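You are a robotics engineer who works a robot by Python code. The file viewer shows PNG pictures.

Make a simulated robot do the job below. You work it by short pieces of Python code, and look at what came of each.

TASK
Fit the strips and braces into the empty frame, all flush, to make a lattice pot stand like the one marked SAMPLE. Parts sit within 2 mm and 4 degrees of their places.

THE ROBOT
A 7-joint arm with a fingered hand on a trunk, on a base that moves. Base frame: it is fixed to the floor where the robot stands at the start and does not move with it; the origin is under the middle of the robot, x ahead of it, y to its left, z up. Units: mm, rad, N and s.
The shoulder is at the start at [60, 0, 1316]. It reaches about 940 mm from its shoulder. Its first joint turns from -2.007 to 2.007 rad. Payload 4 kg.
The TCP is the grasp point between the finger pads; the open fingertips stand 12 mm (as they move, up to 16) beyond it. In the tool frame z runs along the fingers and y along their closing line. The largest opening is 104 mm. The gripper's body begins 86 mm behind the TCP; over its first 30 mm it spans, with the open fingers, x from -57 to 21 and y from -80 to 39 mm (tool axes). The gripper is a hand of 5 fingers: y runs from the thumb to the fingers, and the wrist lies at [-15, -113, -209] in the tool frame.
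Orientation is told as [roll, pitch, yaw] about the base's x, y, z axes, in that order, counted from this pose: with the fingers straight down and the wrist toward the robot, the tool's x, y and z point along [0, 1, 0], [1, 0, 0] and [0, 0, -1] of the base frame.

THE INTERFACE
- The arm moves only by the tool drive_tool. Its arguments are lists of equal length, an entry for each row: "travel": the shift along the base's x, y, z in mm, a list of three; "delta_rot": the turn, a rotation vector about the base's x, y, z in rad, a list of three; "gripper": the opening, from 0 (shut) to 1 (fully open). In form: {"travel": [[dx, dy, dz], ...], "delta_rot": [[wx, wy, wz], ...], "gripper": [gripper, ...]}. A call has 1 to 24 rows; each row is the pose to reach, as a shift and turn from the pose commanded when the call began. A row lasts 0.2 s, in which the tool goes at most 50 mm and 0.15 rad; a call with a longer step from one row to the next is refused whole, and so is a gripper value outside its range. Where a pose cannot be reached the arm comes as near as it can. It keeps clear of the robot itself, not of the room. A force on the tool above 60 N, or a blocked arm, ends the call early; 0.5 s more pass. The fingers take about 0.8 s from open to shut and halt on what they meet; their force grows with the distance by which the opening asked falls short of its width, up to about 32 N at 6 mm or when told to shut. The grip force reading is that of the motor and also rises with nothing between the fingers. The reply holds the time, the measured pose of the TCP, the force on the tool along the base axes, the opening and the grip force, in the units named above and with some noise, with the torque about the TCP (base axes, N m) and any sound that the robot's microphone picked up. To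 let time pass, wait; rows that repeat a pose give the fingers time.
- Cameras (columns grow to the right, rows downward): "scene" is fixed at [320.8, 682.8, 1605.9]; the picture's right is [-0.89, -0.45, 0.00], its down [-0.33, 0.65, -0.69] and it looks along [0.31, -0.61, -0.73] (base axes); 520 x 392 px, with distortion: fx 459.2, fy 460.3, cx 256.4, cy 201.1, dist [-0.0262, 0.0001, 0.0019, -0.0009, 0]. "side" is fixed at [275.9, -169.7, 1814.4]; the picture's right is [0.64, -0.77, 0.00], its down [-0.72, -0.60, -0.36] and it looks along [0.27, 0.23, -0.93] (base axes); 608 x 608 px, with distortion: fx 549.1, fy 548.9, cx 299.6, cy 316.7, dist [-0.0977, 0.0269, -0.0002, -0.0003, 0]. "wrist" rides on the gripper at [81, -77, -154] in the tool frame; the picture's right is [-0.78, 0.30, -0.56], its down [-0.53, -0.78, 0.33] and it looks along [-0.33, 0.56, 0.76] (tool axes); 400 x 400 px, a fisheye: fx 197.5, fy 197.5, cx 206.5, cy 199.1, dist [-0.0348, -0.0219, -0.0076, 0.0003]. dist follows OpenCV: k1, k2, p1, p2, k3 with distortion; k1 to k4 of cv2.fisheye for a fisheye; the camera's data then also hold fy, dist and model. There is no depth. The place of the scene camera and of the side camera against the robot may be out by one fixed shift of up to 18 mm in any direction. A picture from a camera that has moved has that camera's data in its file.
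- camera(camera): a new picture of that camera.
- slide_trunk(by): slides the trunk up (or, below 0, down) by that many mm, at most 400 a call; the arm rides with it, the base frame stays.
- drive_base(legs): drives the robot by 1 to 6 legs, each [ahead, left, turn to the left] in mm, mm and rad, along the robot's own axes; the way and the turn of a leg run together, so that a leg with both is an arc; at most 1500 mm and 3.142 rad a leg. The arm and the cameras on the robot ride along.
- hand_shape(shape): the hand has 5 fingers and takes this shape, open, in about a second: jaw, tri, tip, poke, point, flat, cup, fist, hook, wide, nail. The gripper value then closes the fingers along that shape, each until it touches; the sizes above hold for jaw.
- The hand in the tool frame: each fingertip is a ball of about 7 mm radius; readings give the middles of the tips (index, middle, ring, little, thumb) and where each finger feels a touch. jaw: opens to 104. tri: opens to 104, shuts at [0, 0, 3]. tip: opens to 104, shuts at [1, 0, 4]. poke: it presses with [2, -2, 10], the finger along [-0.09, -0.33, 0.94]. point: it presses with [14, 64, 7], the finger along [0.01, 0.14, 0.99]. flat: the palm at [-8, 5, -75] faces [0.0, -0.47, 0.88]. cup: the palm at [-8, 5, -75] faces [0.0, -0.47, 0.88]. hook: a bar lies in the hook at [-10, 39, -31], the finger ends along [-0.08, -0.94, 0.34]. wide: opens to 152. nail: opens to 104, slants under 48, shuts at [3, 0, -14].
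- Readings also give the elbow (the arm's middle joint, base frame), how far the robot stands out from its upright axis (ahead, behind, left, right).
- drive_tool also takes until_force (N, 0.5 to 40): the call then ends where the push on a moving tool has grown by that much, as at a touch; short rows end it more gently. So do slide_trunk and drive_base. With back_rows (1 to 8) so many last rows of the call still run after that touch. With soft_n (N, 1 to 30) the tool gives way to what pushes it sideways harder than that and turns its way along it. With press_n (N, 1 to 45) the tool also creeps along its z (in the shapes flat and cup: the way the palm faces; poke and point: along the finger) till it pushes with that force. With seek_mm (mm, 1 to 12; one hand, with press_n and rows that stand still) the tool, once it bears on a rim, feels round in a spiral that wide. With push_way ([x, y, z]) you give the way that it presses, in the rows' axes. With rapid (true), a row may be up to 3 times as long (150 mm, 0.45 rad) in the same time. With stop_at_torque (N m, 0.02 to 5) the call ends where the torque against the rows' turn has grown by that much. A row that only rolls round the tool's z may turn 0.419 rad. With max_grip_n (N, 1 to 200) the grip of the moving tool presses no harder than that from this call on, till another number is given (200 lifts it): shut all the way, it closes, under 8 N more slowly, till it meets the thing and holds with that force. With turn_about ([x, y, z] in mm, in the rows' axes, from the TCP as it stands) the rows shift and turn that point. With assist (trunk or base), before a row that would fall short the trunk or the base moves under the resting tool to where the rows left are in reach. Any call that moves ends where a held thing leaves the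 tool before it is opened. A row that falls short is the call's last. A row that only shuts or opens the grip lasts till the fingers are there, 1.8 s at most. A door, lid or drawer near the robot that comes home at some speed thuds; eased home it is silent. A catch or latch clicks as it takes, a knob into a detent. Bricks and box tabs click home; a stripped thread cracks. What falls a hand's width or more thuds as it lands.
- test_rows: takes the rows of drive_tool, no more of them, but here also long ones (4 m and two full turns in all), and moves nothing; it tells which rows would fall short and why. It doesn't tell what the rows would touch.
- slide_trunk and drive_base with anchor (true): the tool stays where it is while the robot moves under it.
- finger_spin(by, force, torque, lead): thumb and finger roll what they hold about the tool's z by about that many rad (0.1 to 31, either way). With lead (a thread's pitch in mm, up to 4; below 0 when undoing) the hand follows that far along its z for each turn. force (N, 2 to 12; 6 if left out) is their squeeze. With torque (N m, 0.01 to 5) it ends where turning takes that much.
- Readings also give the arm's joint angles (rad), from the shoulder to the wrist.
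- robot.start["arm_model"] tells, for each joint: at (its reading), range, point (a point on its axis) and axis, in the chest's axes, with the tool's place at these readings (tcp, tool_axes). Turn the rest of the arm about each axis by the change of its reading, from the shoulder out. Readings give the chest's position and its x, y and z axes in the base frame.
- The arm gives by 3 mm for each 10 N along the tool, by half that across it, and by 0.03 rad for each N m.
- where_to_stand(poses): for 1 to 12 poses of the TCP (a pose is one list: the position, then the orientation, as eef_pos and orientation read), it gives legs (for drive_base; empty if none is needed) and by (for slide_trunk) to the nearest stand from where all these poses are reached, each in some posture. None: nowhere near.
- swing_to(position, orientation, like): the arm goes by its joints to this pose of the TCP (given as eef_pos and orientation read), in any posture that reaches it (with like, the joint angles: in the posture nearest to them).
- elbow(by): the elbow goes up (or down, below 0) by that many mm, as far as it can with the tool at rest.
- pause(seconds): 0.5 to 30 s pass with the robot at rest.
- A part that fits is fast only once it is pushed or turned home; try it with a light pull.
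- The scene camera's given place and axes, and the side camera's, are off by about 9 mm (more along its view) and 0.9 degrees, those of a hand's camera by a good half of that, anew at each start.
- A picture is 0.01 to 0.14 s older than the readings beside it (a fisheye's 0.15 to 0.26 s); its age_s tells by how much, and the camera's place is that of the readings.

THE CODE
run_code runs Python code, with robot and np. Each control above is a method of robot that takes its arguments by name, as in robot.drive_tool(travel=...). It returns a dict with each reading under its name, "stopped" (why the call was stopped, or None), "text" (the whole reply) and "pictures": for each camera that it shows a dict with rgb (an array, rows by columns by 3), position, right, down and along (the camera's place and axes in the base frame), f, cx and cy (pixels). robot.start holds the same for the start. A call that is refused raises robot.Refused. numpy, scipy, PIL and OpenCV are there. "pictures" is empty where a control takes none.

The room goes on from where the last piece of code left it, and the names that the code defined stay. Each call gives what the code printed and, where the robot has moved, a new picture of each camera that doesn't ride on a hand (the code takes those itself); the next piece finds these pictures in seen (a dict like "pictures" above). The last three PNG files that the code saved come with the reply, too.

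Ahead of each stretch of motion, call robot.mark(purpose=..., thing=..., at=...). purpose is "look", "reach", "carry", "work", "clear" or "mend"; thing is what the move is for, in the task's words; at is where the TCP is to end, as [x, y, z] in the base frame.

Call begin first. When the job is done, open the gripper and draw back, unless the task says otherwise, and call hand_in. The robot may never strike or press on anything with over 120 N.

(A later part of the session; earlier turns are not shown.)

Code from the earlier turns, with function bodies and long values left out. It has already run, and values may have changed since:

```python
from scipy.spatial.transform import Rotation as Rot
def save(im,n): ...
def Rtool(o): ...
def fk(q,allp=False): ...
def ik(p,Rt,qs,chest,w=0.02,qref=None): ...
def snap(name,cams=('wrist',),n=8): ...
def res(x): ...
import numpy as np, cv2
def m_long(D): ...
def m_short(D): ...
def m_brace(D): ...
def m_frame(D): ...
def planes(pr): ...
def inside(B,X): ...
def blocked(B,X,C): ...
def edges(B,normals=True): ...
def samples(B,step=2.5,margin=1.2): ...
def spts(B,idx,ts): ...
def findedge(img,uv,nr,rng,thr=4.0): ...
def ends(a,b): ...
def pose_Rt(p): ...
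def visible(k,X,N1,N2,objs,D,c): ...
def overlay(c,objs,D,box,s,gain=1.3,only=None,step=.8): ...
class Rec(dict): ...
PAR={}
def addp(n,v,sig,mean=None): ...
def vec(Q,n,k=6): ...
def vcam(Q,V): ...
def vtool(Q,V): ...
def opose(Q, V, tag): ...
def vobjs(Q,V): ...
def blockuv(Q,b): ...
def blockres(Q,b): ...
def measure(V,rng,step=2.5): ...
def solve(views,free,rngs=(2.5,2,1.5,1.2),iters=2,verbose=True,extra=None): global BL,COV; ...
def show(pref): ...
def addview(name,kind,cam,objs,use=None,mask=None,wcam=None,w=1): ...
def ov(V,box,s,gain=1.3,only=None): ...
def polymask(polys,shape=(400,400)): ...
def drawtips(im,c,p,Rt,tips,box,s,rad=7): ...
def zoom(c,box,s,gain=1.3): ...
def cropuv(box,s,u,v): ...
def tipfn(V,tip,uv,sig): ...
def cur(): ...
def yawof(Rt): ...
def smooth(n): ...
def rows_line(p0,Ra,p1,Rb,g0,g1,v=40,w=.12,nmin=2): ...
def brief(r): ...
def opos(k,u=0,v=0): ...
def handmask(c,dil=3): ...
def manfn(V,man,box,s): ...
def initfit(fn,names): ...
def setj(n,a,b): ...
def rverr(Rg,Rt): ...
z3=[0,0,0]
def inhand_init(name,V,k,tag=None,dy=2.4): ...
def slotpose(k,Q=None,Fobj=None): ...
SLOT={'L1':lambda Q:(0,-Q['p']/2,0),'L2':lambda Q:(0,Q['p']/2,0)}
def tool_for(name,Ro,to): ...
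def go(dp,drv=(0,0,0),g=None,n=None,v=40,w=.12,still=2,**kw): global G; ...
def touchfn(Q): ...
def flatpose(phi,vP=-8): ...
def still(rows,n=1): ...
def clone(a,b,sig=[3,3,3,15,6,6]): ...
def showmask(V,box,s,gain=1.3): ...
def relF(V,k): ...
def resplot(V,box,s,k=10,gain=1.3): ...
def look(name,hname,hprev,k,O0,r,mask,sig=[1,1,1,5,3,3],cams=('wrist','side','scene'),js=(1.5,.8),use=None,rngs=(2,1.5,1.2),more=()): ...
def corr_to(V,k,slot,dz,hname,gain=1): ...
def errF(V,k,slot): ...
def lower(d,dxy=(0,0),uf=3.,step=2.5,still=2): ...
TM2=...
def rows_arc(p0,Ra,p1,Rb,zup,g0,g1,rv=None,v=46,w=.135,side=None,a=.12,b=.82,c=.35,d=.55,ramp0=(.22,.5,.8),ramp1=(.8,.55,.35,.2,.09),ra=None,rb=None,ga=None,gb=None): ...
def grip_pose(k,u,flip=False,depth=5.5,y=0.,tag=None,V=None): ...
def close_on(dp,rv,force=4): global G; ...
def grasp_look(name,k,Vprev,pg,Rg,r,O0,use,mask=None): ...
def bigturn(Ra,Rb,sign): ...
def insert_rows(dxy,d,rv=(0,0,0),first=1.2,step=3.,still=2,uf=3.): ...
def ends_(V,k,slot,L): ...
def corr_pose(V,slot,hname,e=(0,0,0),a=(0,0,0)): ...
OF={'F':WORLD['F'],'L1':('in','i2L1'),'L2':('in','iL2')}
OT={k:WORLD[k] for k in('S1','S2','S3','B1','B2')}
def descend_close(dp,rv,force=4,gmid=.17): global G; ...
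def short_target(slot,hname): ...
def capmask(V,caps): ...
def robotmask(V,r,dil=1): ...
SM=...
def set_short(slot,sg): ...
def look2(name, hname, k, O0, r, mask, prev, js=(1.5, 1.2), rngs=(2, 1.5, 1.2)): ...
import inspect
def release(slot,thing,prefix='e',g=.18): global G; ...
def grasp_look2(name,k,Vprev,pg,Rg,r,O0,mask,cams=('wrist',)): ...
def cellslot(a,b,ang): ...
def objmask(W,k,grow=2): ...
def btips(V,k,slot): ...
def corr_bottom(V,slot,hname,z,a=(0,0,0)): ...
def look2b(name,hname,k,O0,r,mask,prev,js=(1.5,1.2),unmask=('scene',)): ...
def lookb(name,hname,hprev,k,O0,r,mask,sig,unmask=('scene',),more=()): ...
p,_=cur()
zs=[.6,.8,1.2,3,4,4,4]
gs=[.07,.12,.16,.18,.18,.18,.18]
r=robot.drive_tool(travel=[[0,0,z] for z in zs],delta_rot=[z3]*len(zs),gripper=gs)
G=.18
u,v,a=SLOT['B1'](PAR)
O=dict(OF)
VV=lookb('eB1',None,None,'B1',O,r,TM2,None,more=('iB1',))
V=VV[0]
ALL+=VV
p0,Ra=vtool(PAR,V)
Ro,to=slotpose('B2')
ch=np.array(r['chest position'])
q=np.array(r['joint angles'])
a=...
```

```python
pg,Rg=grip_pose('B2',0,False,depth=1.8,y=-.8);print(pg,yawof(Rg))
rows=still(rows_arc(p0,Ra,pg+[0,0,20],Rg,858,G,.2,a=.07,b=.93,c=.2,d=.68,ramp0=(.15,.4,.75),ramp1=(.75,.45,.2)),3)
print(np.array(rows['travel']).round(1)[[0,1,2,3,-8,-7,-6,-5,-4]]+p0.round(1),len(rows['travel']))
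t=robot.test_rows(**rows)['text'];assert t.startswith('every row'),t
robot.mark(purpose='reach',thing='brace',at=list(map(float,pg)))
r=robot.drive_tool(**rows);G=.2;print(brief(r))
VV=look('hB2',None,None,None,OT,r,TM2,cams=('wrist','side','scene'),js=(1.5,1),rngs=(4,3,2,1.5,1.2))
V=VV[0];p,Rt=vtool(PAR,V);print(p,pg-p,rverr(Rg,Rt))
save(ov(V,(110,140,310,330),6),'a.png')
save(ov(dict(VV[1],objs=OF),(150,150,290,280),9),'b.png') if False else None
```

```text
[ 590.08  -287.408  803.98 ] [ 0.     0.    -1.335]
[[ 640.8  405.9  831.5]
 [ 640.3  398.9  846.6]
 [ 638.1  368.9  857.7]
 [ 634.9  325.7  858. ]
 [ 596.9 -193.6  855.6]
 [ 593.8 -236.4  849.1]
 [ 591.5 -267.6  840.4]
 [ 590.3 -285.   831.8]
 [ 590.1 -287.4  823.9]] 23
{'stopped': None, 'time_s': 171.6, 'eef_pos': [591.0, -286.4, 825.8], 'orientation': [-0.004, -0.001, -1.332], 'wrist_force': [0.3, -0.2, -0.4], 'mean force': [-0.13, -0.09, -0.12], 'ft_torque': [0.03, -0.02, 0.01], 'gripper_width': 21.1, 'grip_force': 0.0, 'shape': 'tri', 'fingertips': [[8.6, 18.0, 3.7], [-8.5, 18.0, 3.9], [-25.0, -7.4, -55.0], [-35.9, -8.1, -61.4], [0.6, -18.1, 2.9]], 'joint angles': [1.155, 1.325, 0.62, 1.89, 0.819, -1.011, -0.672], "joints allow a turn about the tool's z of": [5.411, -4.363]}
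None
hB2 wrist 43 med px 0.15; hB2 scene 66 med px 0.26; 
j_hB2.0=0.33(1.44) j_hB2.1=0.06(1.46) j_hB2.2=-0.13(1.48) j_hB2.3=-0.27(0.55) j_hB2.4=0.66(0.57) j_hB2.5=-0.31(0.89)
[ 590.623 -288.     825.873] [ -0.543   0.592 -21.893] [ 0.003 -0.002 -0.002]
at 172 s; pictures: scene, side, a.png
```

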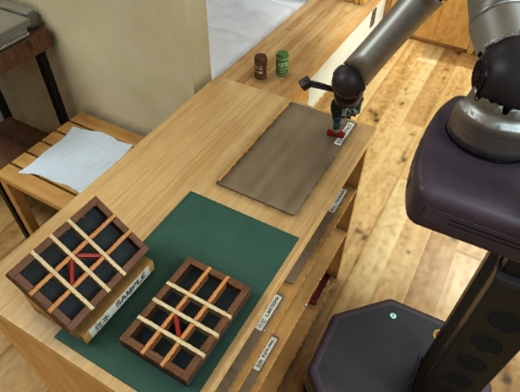

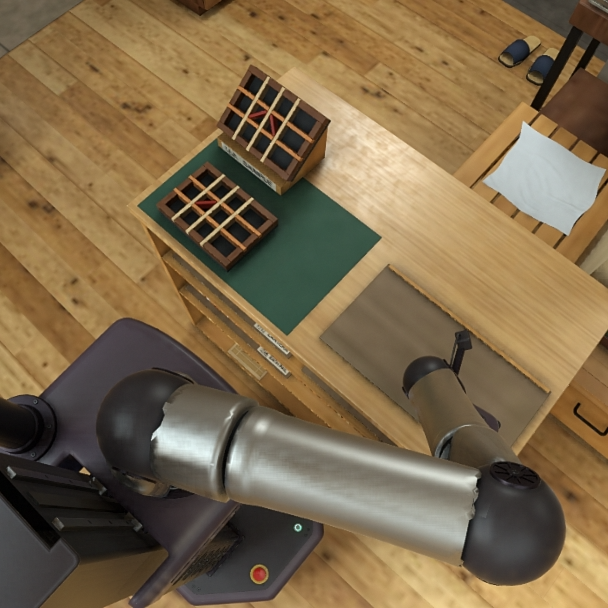

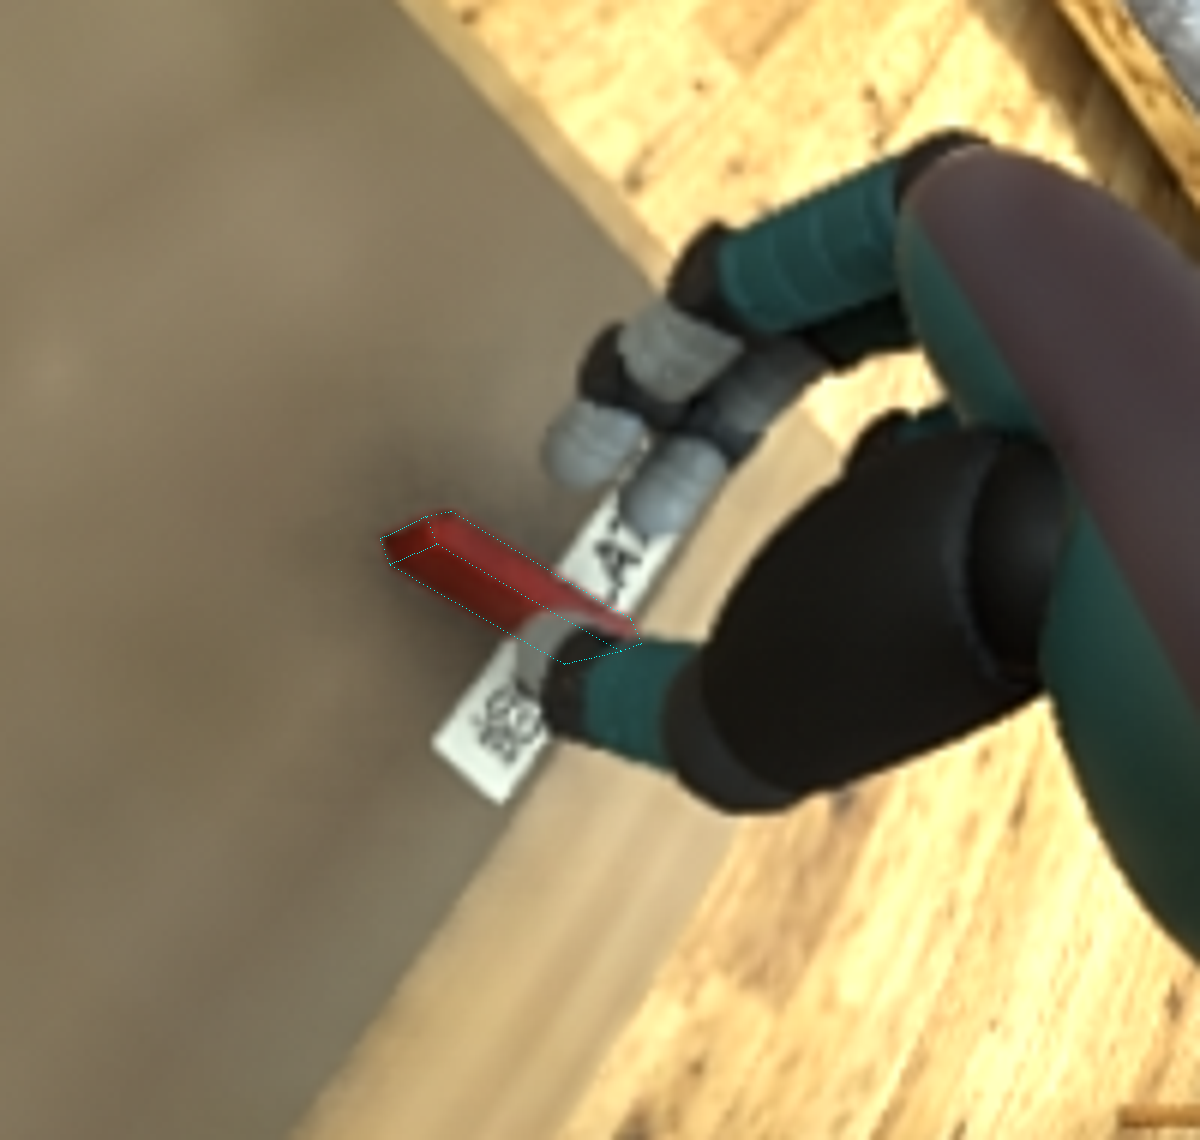

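```python
ALL+=[VV[0]]
v=snap('fB1',('wrist','side','scene'),16);FV=[]
for cn in('side','scene'):
    W=addview('fB1',cn,v[cn],dict(OF),wcam=v['wrist']);W['mask']=robotmask(W,r);FV.append(W)
setj('fB1',1,1)
dp,rv=pg-p,rverr(Rg,Rt);print(dp,rv)
sz=[.15,.5,.82,.97,1,1,1];sh=[.5,1,1,1,1,1,1];gs=[G,G,.19,.17,.16,.16,.16]
r=robot.drive_tool(travel=[[float(dp[0]*a),float(dp[1]*a),float(dp[2]*b)] for a,b in zip(sh,sz)],delta_rot=[list(map(float,rv*a)) for a in sh],gripper=gs);G=.16;print(brief(r))
VV=look('kB2',None,None,None,OT,r,TM2,cams=('wrist','scene'),js=(1.2,.8),rngs=(3,2,1.5,1.2))
V=VV[0];p,Rt=vtool(PAR,V);print(p,pg-p,rverr(Rg,Rt),Rt.T@(opose(PAR,V,OT['B2'])[1]-p))
save(ov(V,(150,170,270,270),10),'a.png')
```

```text
[ -0.543   0.592 -21.893] [ 0.003 -0.002 -0.002]
{'stopped': None, 'time_s': 173.4, 'eef_pos': [590.7, -287.5, 803.4], 'orientation': [0.001, 0.003, -1.332], 'wrist_force': [0.6, -0.7, -0.1], 'mean force': [-0.11, -0.08, 0.13], 'ft_torque': [0.0, -0.01, 0.01], 'gripper_width': 15.4, 'grip_force': 0.2, 'shape': 'tri', 'fingertips': [[9.7, 15.5, 4.2], [-9.0, 14.9, 4.1], [-25.4, -6.7, -54.5], [-35.9, -8.0, -60.9], [0.2, -16.5, 2.5]], 'joint angles': [1.147, 1.381, 0.592, 1.852, 0.771, -1.002, -0.641], "joints allow a turn about the tool's z of": [5.411, -4.363]}
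None
kB2 wrist 47 med px 0.17; kB2 scene 54 med px 0.34; 
j_kB2.0=0.30(1.16) j_kB2.1=0.20(1.18) j_kB2.2=-0.23(1.19) j_kB2.3=-0.67(0.54) j_kB2.4=0.69(0.48) j_kB2.5=-0.25(0.69)
[ 590.655 -287.458  803.156] [-0.575  0.049  0.824] [-0.     0.003 -0.003] [-0.537 -0.983 -2.626]
at 173 s; pictures: scene, side, a.png
```

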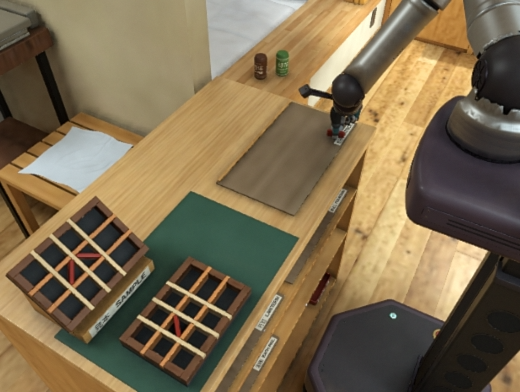

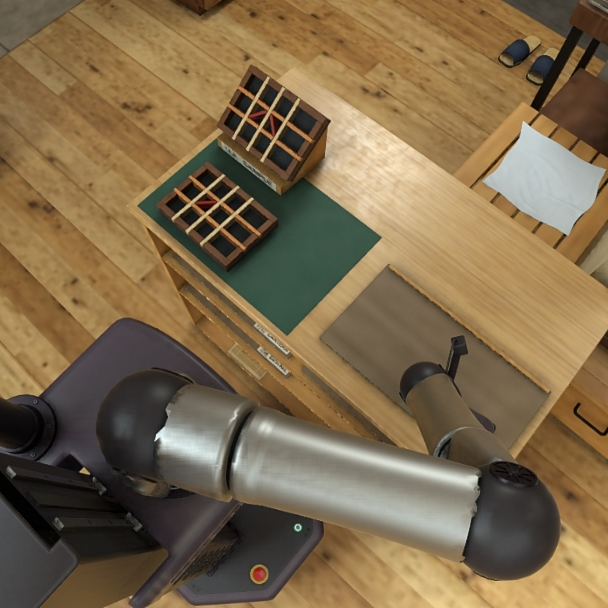

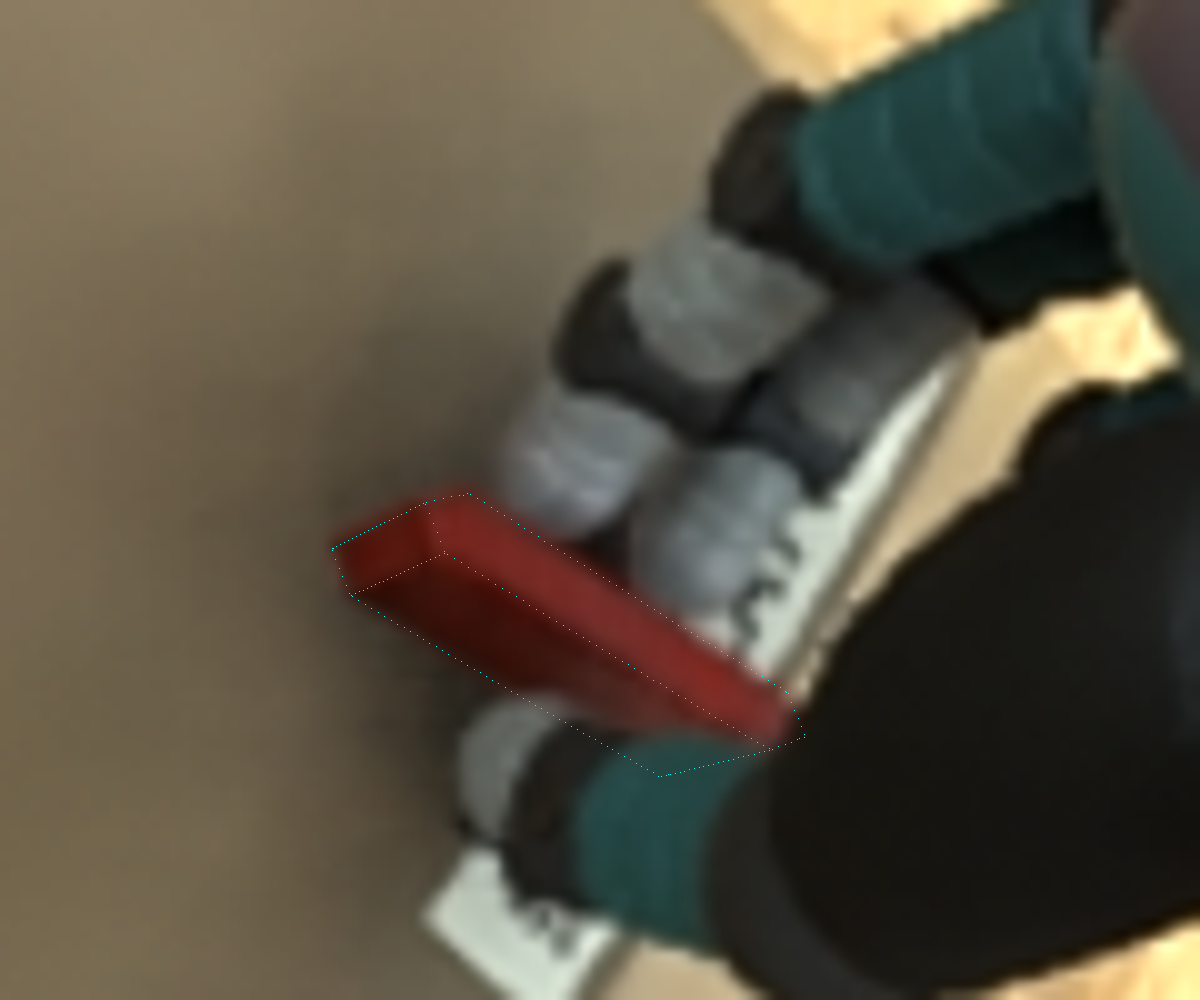

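```python
ALL+=[VV[0]];Vp=V
dp=pg-p
s=[.7,1,1,1,1,1];gs=[G,.14,.115,0,0,0]
r=robot.drive_tool(travel=[list(map(float,dp*a)) for a in s],delta_rot=[z3]*6,gripper=gs,max_grip_n=4);G=0;print(brief(r))
VV=grasp_look2('gB2','B2',Vp,pg,Rg,r,{},SM,cams=('wrist',))
Vg=VV[0];print(vec(PAR,'gB2_h').round(2))
save(ov(Vg,(150,170,270,270),10),'a.png')
Ro,to=slotpose('B2');pt,Rtt=tool_for('gB2_h',Ro,to);print(pt,yawof(Rtt))
p0,Ra=vtool(PAR,Vg);print(p0,yawof(Ra))
```

```text
{'stopped': None, 'time_s': 175.4, 'eef_pos': [590.2, -287.7, 803.9], 'orientation': [0.001, 0.003, -1.332], 'wrist_force': [-1.0, 0.1, 0.1], 'mean force': [0.04, 0.01, 0.58], 'ft_torque': [0.0, 0.02, -0.01], 'gripper_width': 1.4, 'grip_force': 4.4, 'shape': 'tri', 'fingertips': [[9.3, 9.4, 3.7], [-9.3, 8.8, 4.3], [-24.6, -7.6, -61.0], [-35.3, -7.8, -66.5], [0.5, -9.7, 4.3]], 'touch': [[9.4, 3.2, 4.1], [-8.1, 2.7, 4.6], None, None, [-0.9, -5.2, 4.4]], 'joint angles': [1.147, 1.381, 0.592, 1.854, 0.771, -1.002, -0.639], "joints allow a turn about the tool's z of": [5.411, -4.363]}
None
gB2 wrist 51 med px 0.21; 
gB2_h.0=-0.20(0.57) gB2_h.1=-0.11(0.67) gB2_h.2=1.84(0.94) gB2_h.3=0.08(3.59) gB2_h.4=0.06(1.46) gB2_h.5=154.83(1.78) j_gB2.0=0.00(1.50) j_gB2.1=-0.00(1.50) j_gB2.2=-0.00(1.50) j_gB2.3=0.00(0.80) j_gB2.4=0.00(0.80) j_gB2.5=0.00(0.80)
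[ -0.2   -0.11   1.84   0.08   0.06 154.83]
[637.696 359.496 808.255] [ 0.001 -0.001 -0.81 ]
[ 590.872 -288.528  803.835] [ 0.003 -0.001 -1.332]
at 175 s; pictures: scene, side, a.png
```

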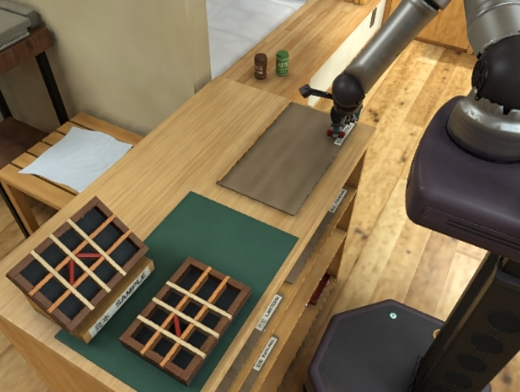

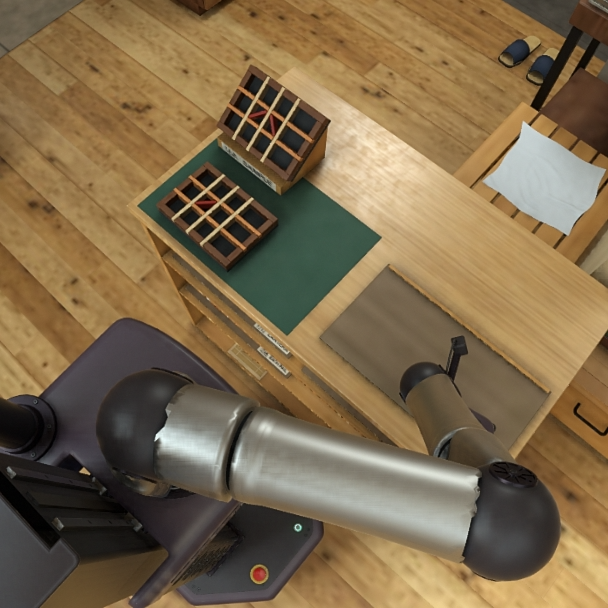

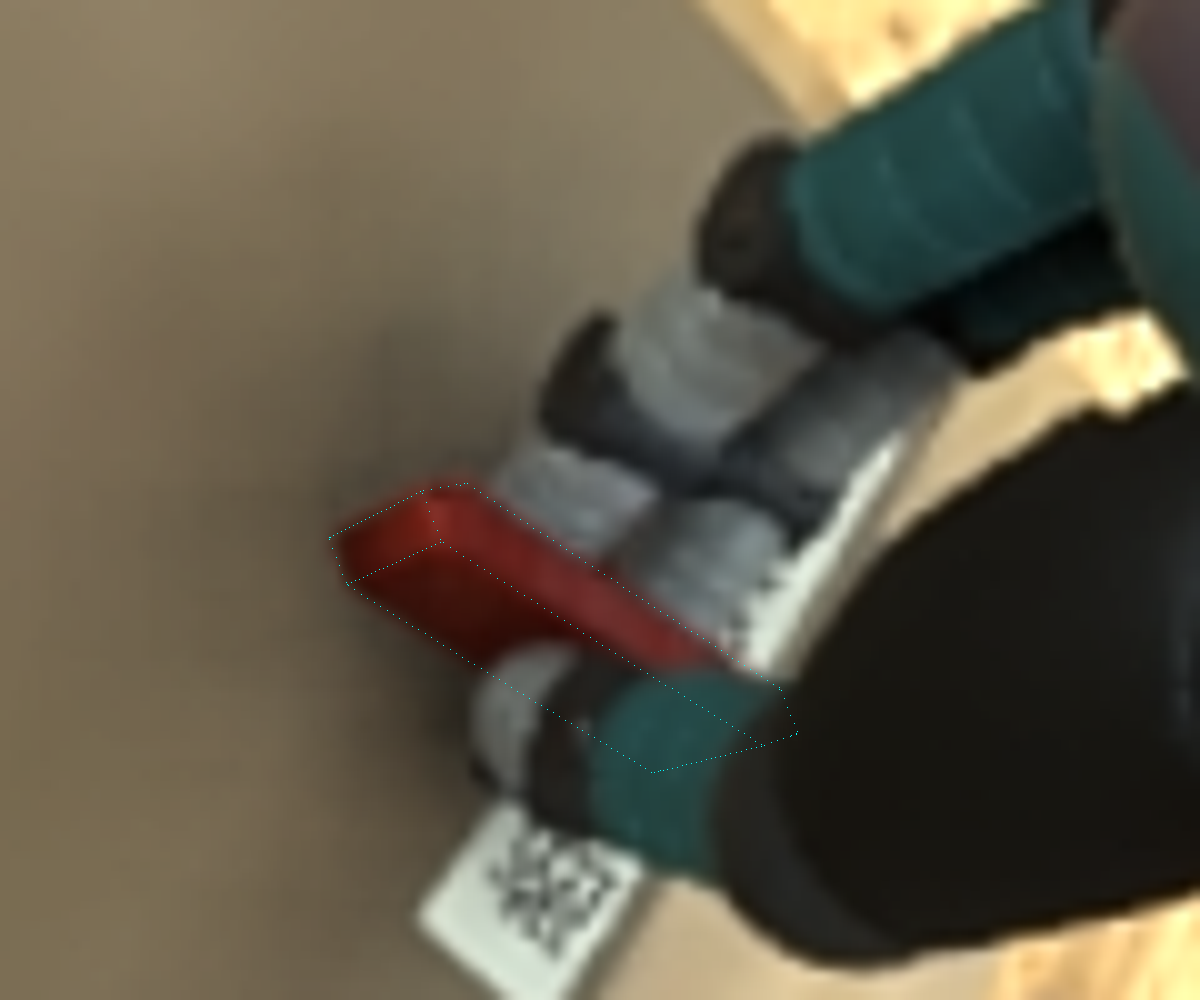

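```python
rows=still(rows_arc(p0,Ra,pt+[0,0,23.5],Rtt,848,0,0,v=43,a=.12,b=.92,c=.24,d=.75,ramp0=(.12,.3,.6,.85),ramp1=(.75,.45,.2)),3)
print(len(rows['travel']),(np.array(rows['travel'])+p0).round(1)[[0,1,2,3,-7,-6,-5,-4]])
t=robot.test_rows(**rows)['text'];assert t.startswith('every row'),t
robot.mark(purpose='carry',thing='brace',at=list(map(float,pt)))
r=robot.drive_tool(**rows);print(brief(r))
VV=look('aB2','aB2_h','gB2_h','B2',OF,r,SM,sig=[1,.7,.8,4,2.5,3],rngs=(3,2,1.5,1.2));HV=list(VV)
V=VV[0];errF(V,'B2','B2');btips(V,'B2','B2')
save(ov(V,(140,150,280,280),9),'a.png')
save(showmask(VV[1],(190,175,260,235),16),'b.png');save(showmask(VV[2],(155,265,225,335),16),'c.png')
```

```text
23 [[ 590.9 -288.5  808.9]
 [ 590.9 -288.5  821.6]
 [ 591.7 -276.6  842. ]
 [ 594.3 -241.6  848. ]
 [ 633.9  306.7  847.4]
 [ 636.2  338.1  843.8]
 [ 637.5  356.3  838.7]
 [ 637.7  359.5  831.8]]
{'stopped': None, 'time_s': 180.8, 'eef_pos': [636.5, 361.0, 831.7], 'orientation': [-0.002, -0.002, -0.811], 'wrist_force': [0.7, -0.3, -0.1], 'mean force': [-0.13, -0.06, 0.03], 'ft_torque': [-0.02, -0.04, 0.0], 'gripper_width': 1.3, 'grip_force': 3.6, 'shape': 'tri', 'fingertips': [[9.3, 9.4, 3.7], [-8.1, 9.2, 3.8], [-24.9, -6.1, -63.8], [-36.4, -7.1, -67.8], [1.4, -10.5, 3.7]], 'touch': [[8.8, 4.3, 4.1], [-8.1, 3.2, 4.6], None, None, [0.6, -3.5, 3.4]], 'joint angles': [-0.3, 1.696, 1.133, 1.368, 1.164, -1.66, -0.56], "joints allow a turn about the tool's z of": [2.618, -4.712]}
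None
aB2 wrist 1167 med px 0.23; aB2 side 328 med px 0.13; aB2 scene 999 med px 0.16; 
aB2_h.0=-0.24(0.44) aB2_h.1=0.47(0.54) aB2_h.2=1.52(0.71) aB2_h.3=2.39(3.21) aB2_h.4=0.59(2.27) aB2_h.5=155.91(1.83) j_aB2.0=0.34(1.19) j_aB2.1=-0.96(1.16) j_aB2.2=0.57(0.71) j_aB2.3=-0.20(0.24) j_aB2.4=0.79(0.21) j_aB2.5=-0.65(0.17)
B2: along 0.19 across 2.27 up 21.86 | roll 0.021 pitch 0.006 yaw 0.009
 bottom tip 1 [0.07 2.89 2.94]
 bottom tip -1 [0.08 2.45 3.22]
at 181 s; pictures: scene, side, a.png, b.png, c.png
```

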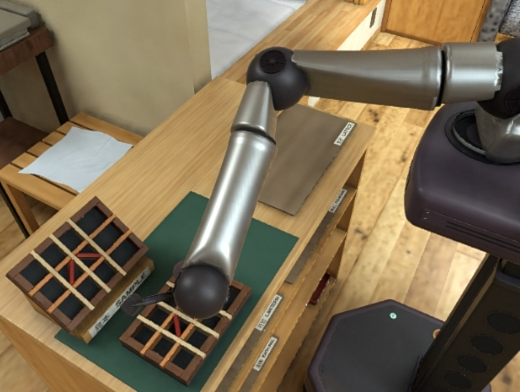

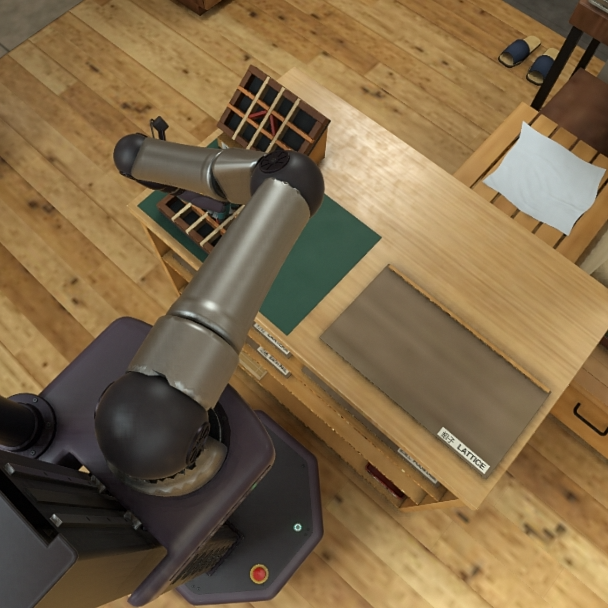

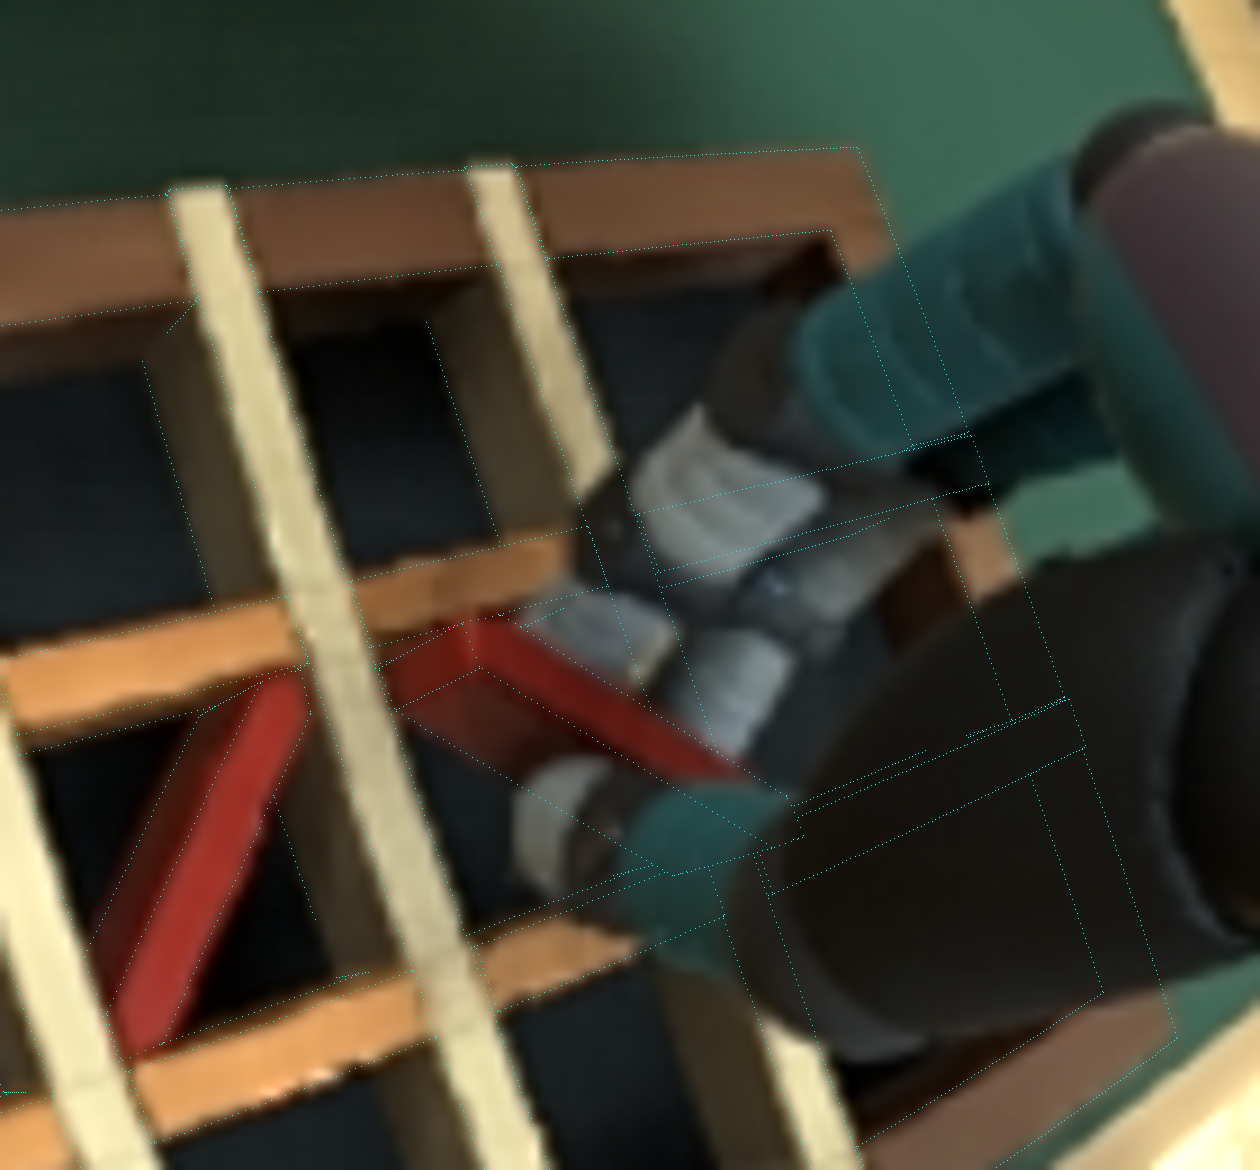

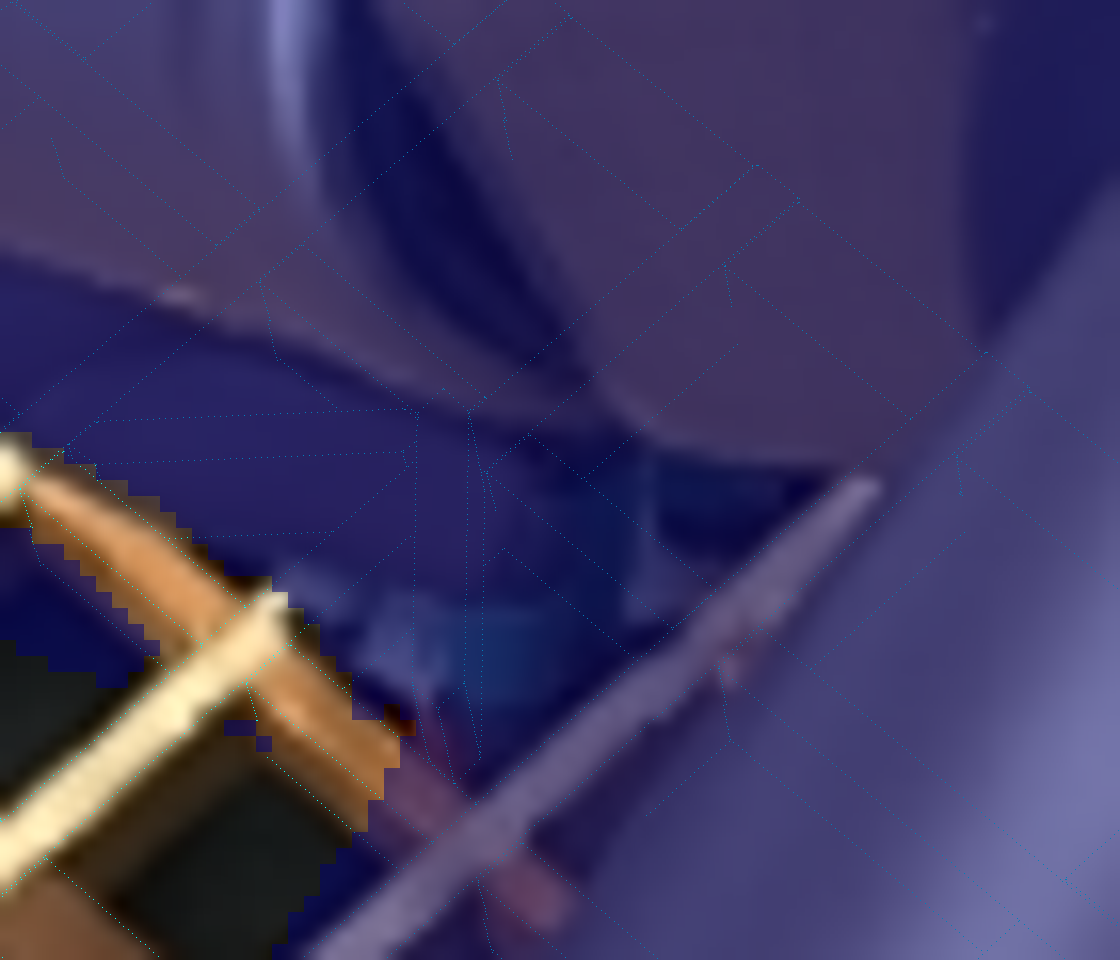

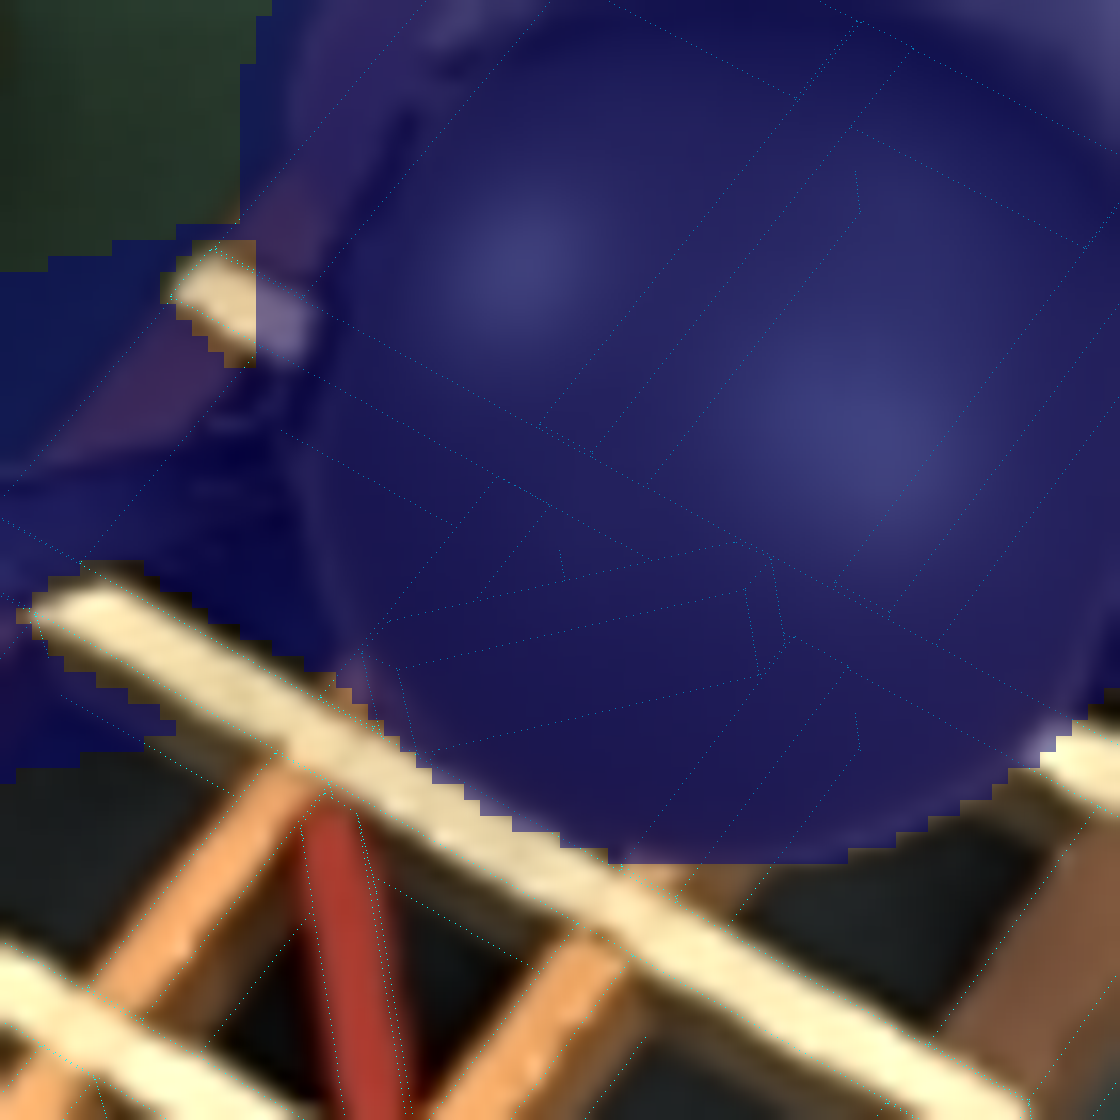

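```python
dp,rv=corr_bottom(V,'B2','aB2_h',21.2,(.015,.004,0.003));print(dp,rv)
r=go(dp,rv,n=3,still=3);print(brief(r))
VV=look2b('bB2','aB2_h','B2',OF,r,SM,HV,unmask=());HV+=VV
V=VV[0];errF(V,'B2','B2');btips(V,'B2','B2')
save(ov(V,(170,205,240,255),18),'a.png');save(ov(VV[1],(205,205,235,235),32),'b.png')
```

```text
[ 1.638 -1.964 -0.656] [-0.004 -0.006 -0.006]
{'stopped': None, 'time_s': 182.2, 'eef_pos': [637.2, 359.0, 831.0], 'orientation': [-0.004, -0.001, -0.821], 'wrist_force': [0.1, 0.5, -0.9], 'mean force': [-0.43, 0.15, -0.11], 'ft_torque': [-0.03, -0.03, 0.0], 'gripper_width': 1.3, 'grip_force': 3.8, 'shape': 'tri', 'fingertips': [[9.3, 9.4, 3.7], [-8.1, 9.2, 3.8], [-24.9, -6.1, -63.8], [-36.4, -7.1, -67.8], [1.4, -10.5, 3.7]], 'touch': [[8.4, 4.3, 4.1], [-8.6, 2.8, 3.9], None, None, [1.6, -3.8, 4.1]], 'joint angles': [-0.298, 1.698, 1.133, 1.363, 1.166, -1.66, -0.559], "joints allow a turn about the tool's z of": [2.618, -4.887]}
None
aB2_h.0=-0.18(0.40) aB2_h.1=0.69(0.41) aB2_h.2=1.47(0.68) aB2_h.3=3.25(2.61) aB2_h.4=0.81(2.12) aB2_h.5=155.99(1.46) j_bB2.0=-0.79(1.20) j_bB2.1=-0.68(1.18) j_bB2.2=0.08(0.67) j_bB2.3=-1.48(0.24) j_bB2.4=-0.52(0.21) j_bB2.5=1.49(0.16)
aB2_h.0=-0.25(0.40) aB2_h.1=0.46(0.42) aB2_h.2=1.56(0.68) aB2_h.3=3.55(2.67) aB2_h.4=0.77(2.14) aB2_h.5=156.01(1.48) j_bB2.0=-0.73(1.22) j_bB2.1=-0.62(1.19) j_bB2.2=0.12(0.69) j_bB2.3=-1.47(0.25) j_bB2.4=-0.54(0.22) j_bB2.5=1.49(0.17)
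B2: along -0.56 across -0.36 up 21.28 | roll 0.033 pitch 0.008 yaw 0.002
 bottom tip 1 [-0.71  0.3   2.33]
 bottom tip -1 [-0.71  0.21  2.7 ]
at 182 s; pictures: scene, side, a.png, b.png
```

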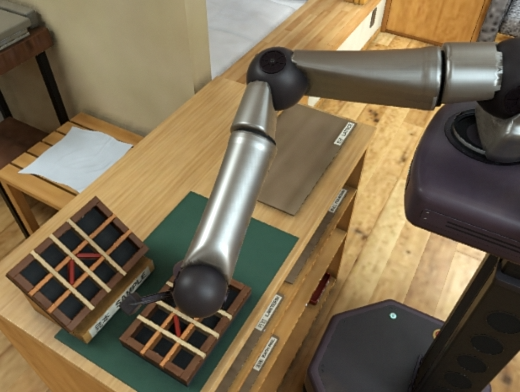

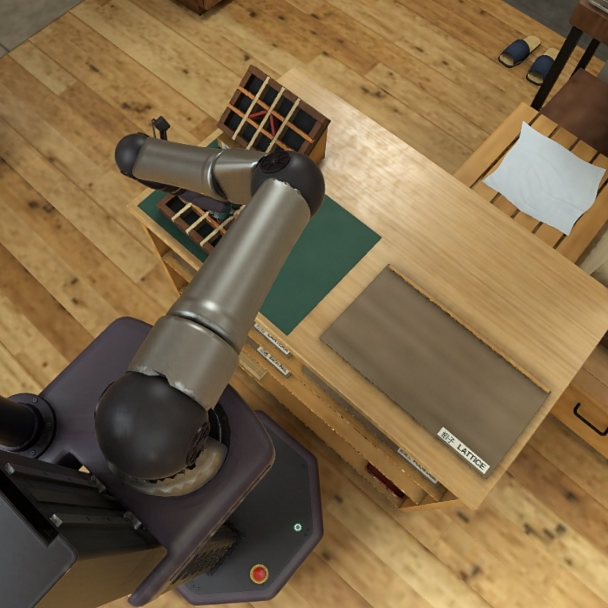

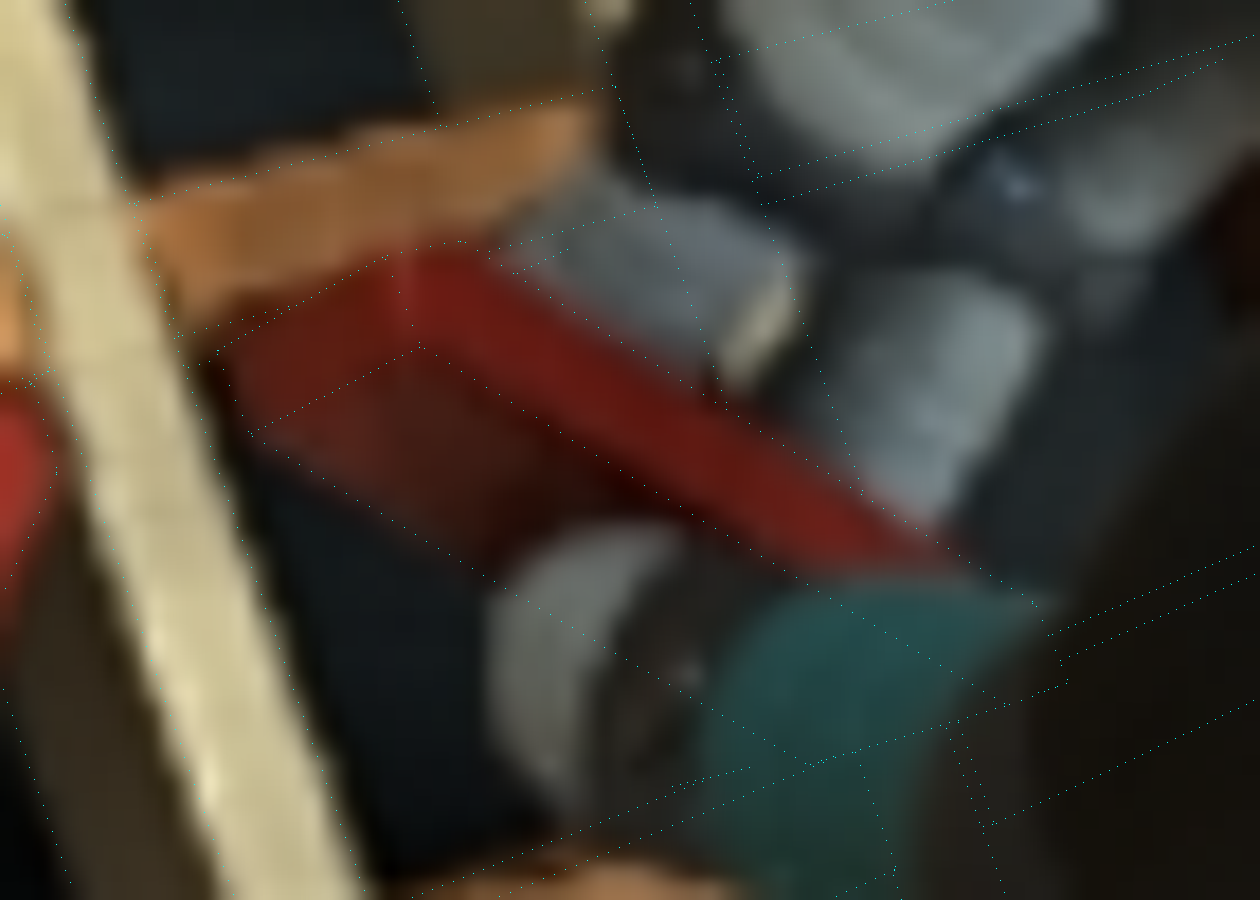

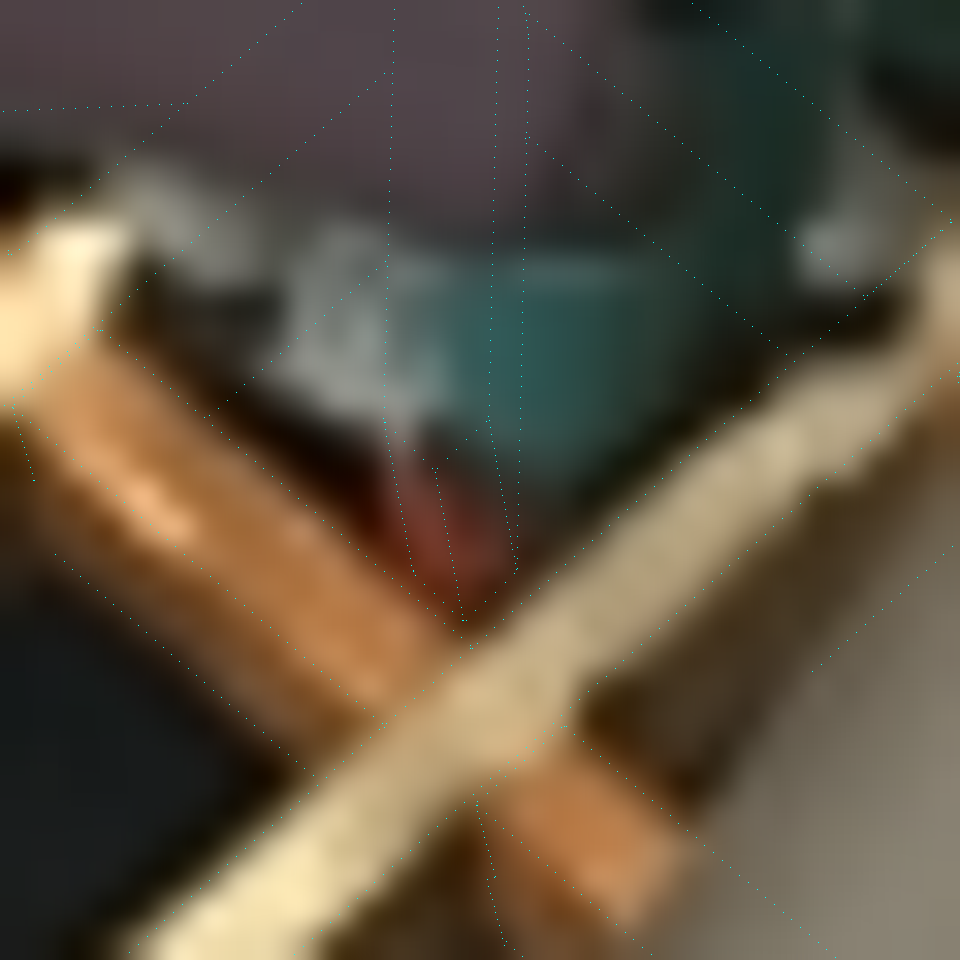

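```python
e,a=errF(V,'B2','B2')
q=btips(V,'B2','B2');m=(q[0]+q[1])/2;Ro,to=slotpose('B2');dxy=-(Ro@np.array([m[0],m[1],0]));print(dxy)
d=e[2]-13.7
zs=[.1,.5,1.2,2.4,4,6,d,d,d,d]
r=robot.drive_tool(travel=[[float(dxy[0]),float(dxy[1]),-float(z)] for z in zs],delta_rot=[z3]*len(zs),gripper=[G]*len(zs),until_force=2.)
print(brief(r))
if r['stopped']: r=robot.pause(seconds=.5)
VV=lookb('cB2','cB2_h','aB2_h','B2',OF,r,SM,[.4,.3,.5,3,8,1.5],unmask=())
V=VV[0];errF(V,'B2','B2');btips(V,'B2','B2')
save(ov(V,(170,205,240,255),18),'a.png');save(ov(VV[1],(205,205,235,235),32),'b.png')
```

```text
B2: along -0.56 across -0.36 up 21.28 | roll 0.033 pitch 0.008 yaw 0.002
 bottom tip 1 [-0.71  0.3   2.33]
 bottom tip -1 [-0.71  0.21  2.7 ]
[ 0.695  0.29  -0.   ]
{'stopped': "stopped in row 9: the force on the tool changed by as much as was asked; the commanded pose now lies on the row's line, as far along as the tool got", 'time_s': 184.5, 'eef_pos': [639.0, 360.5, 824.0], 'orientation': [-0.004, -0.001, -0.821], 'wrist_force': [-0.9, -0.3, 0.7], 'mean force': [-1.6, -0.11, 1.25], 'ft_torque': [0.03, 0.04, -0.01], 'gripper_width': 1.2, 'grip_force': 3.8, 'shape': 'tri', 'fingertips': [[9.3, 9.4, 3.7], [-8.1, 9.2, 3.8], [-24.9, -6.1, -63.8], [-36.4, -7.1, -67.8], [1.4, -10.5, 3.7]], 'touch': [[9.7, 4.2, 4.3], [-6.9, 3.2, 4.2], None, None, [0.5, -5.5, 4.0]], 'joint angles': [-0.304, 1.707, 1.126, 1.349, 1.162, -1.649, -0.56], "joints allow a turn about the tool's z of": [2.618, -4.712], 'stopped in row 9': "the force on the tool changed by as much as was asked; the commanded pose now lies on the row's line, as far along as the tool got"}
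None
cB2 wrist 1167 med px 0.28; cB2 side 343 med px 0.14; cB2 scene 978 med px 0.17; 
cB2_h.0=-0.05(0.27) cB2_h.1=0.42(0.27) cB2_h.2=1.80(0.42) cB2_h.3=3.39(2.71) cB2_h.4=-3.50(3.81) cB2_h.5=155.87(1.39) j_cB2.0=0.00(1.16) j_cB2.1=-1.77(1.14) j_cB2.2=0.33(0.66) j_cB2.3=0.06(0.23) j_cB2.4=-1.03(0.20) j_cB2.5=-1.09(0.16)
cB2_h.0=-0.05(0.27) cB2_h.1=0.42(0.27) cB2_h.2=1.78(0.42) cB2_h.3=3.41(2.72) cB2_h.4=-3.72(3.93) cB2_h.5=155.87(1.39) j_cB2.0=-0.02(1.18) j_cB2.1=-1.59(1.15) j_cB2.2=0.34(0.69) j_cB2.3=0.10(0.23) j_cB2.4=-1.04(0.20) j_cB2.5=-1.08(0.16)
B2: along 0.41 across -0.94 up 15.91 | roll 0.031 pitch -0.036 yaw 0.001
 bottom tip 1 [ 1.07 -0.35 -1.96]
 bottom tip -1 [ 1.11 -0.38 -3.72]
at 185 s; pictures: scene, side, a.png, b.png
```

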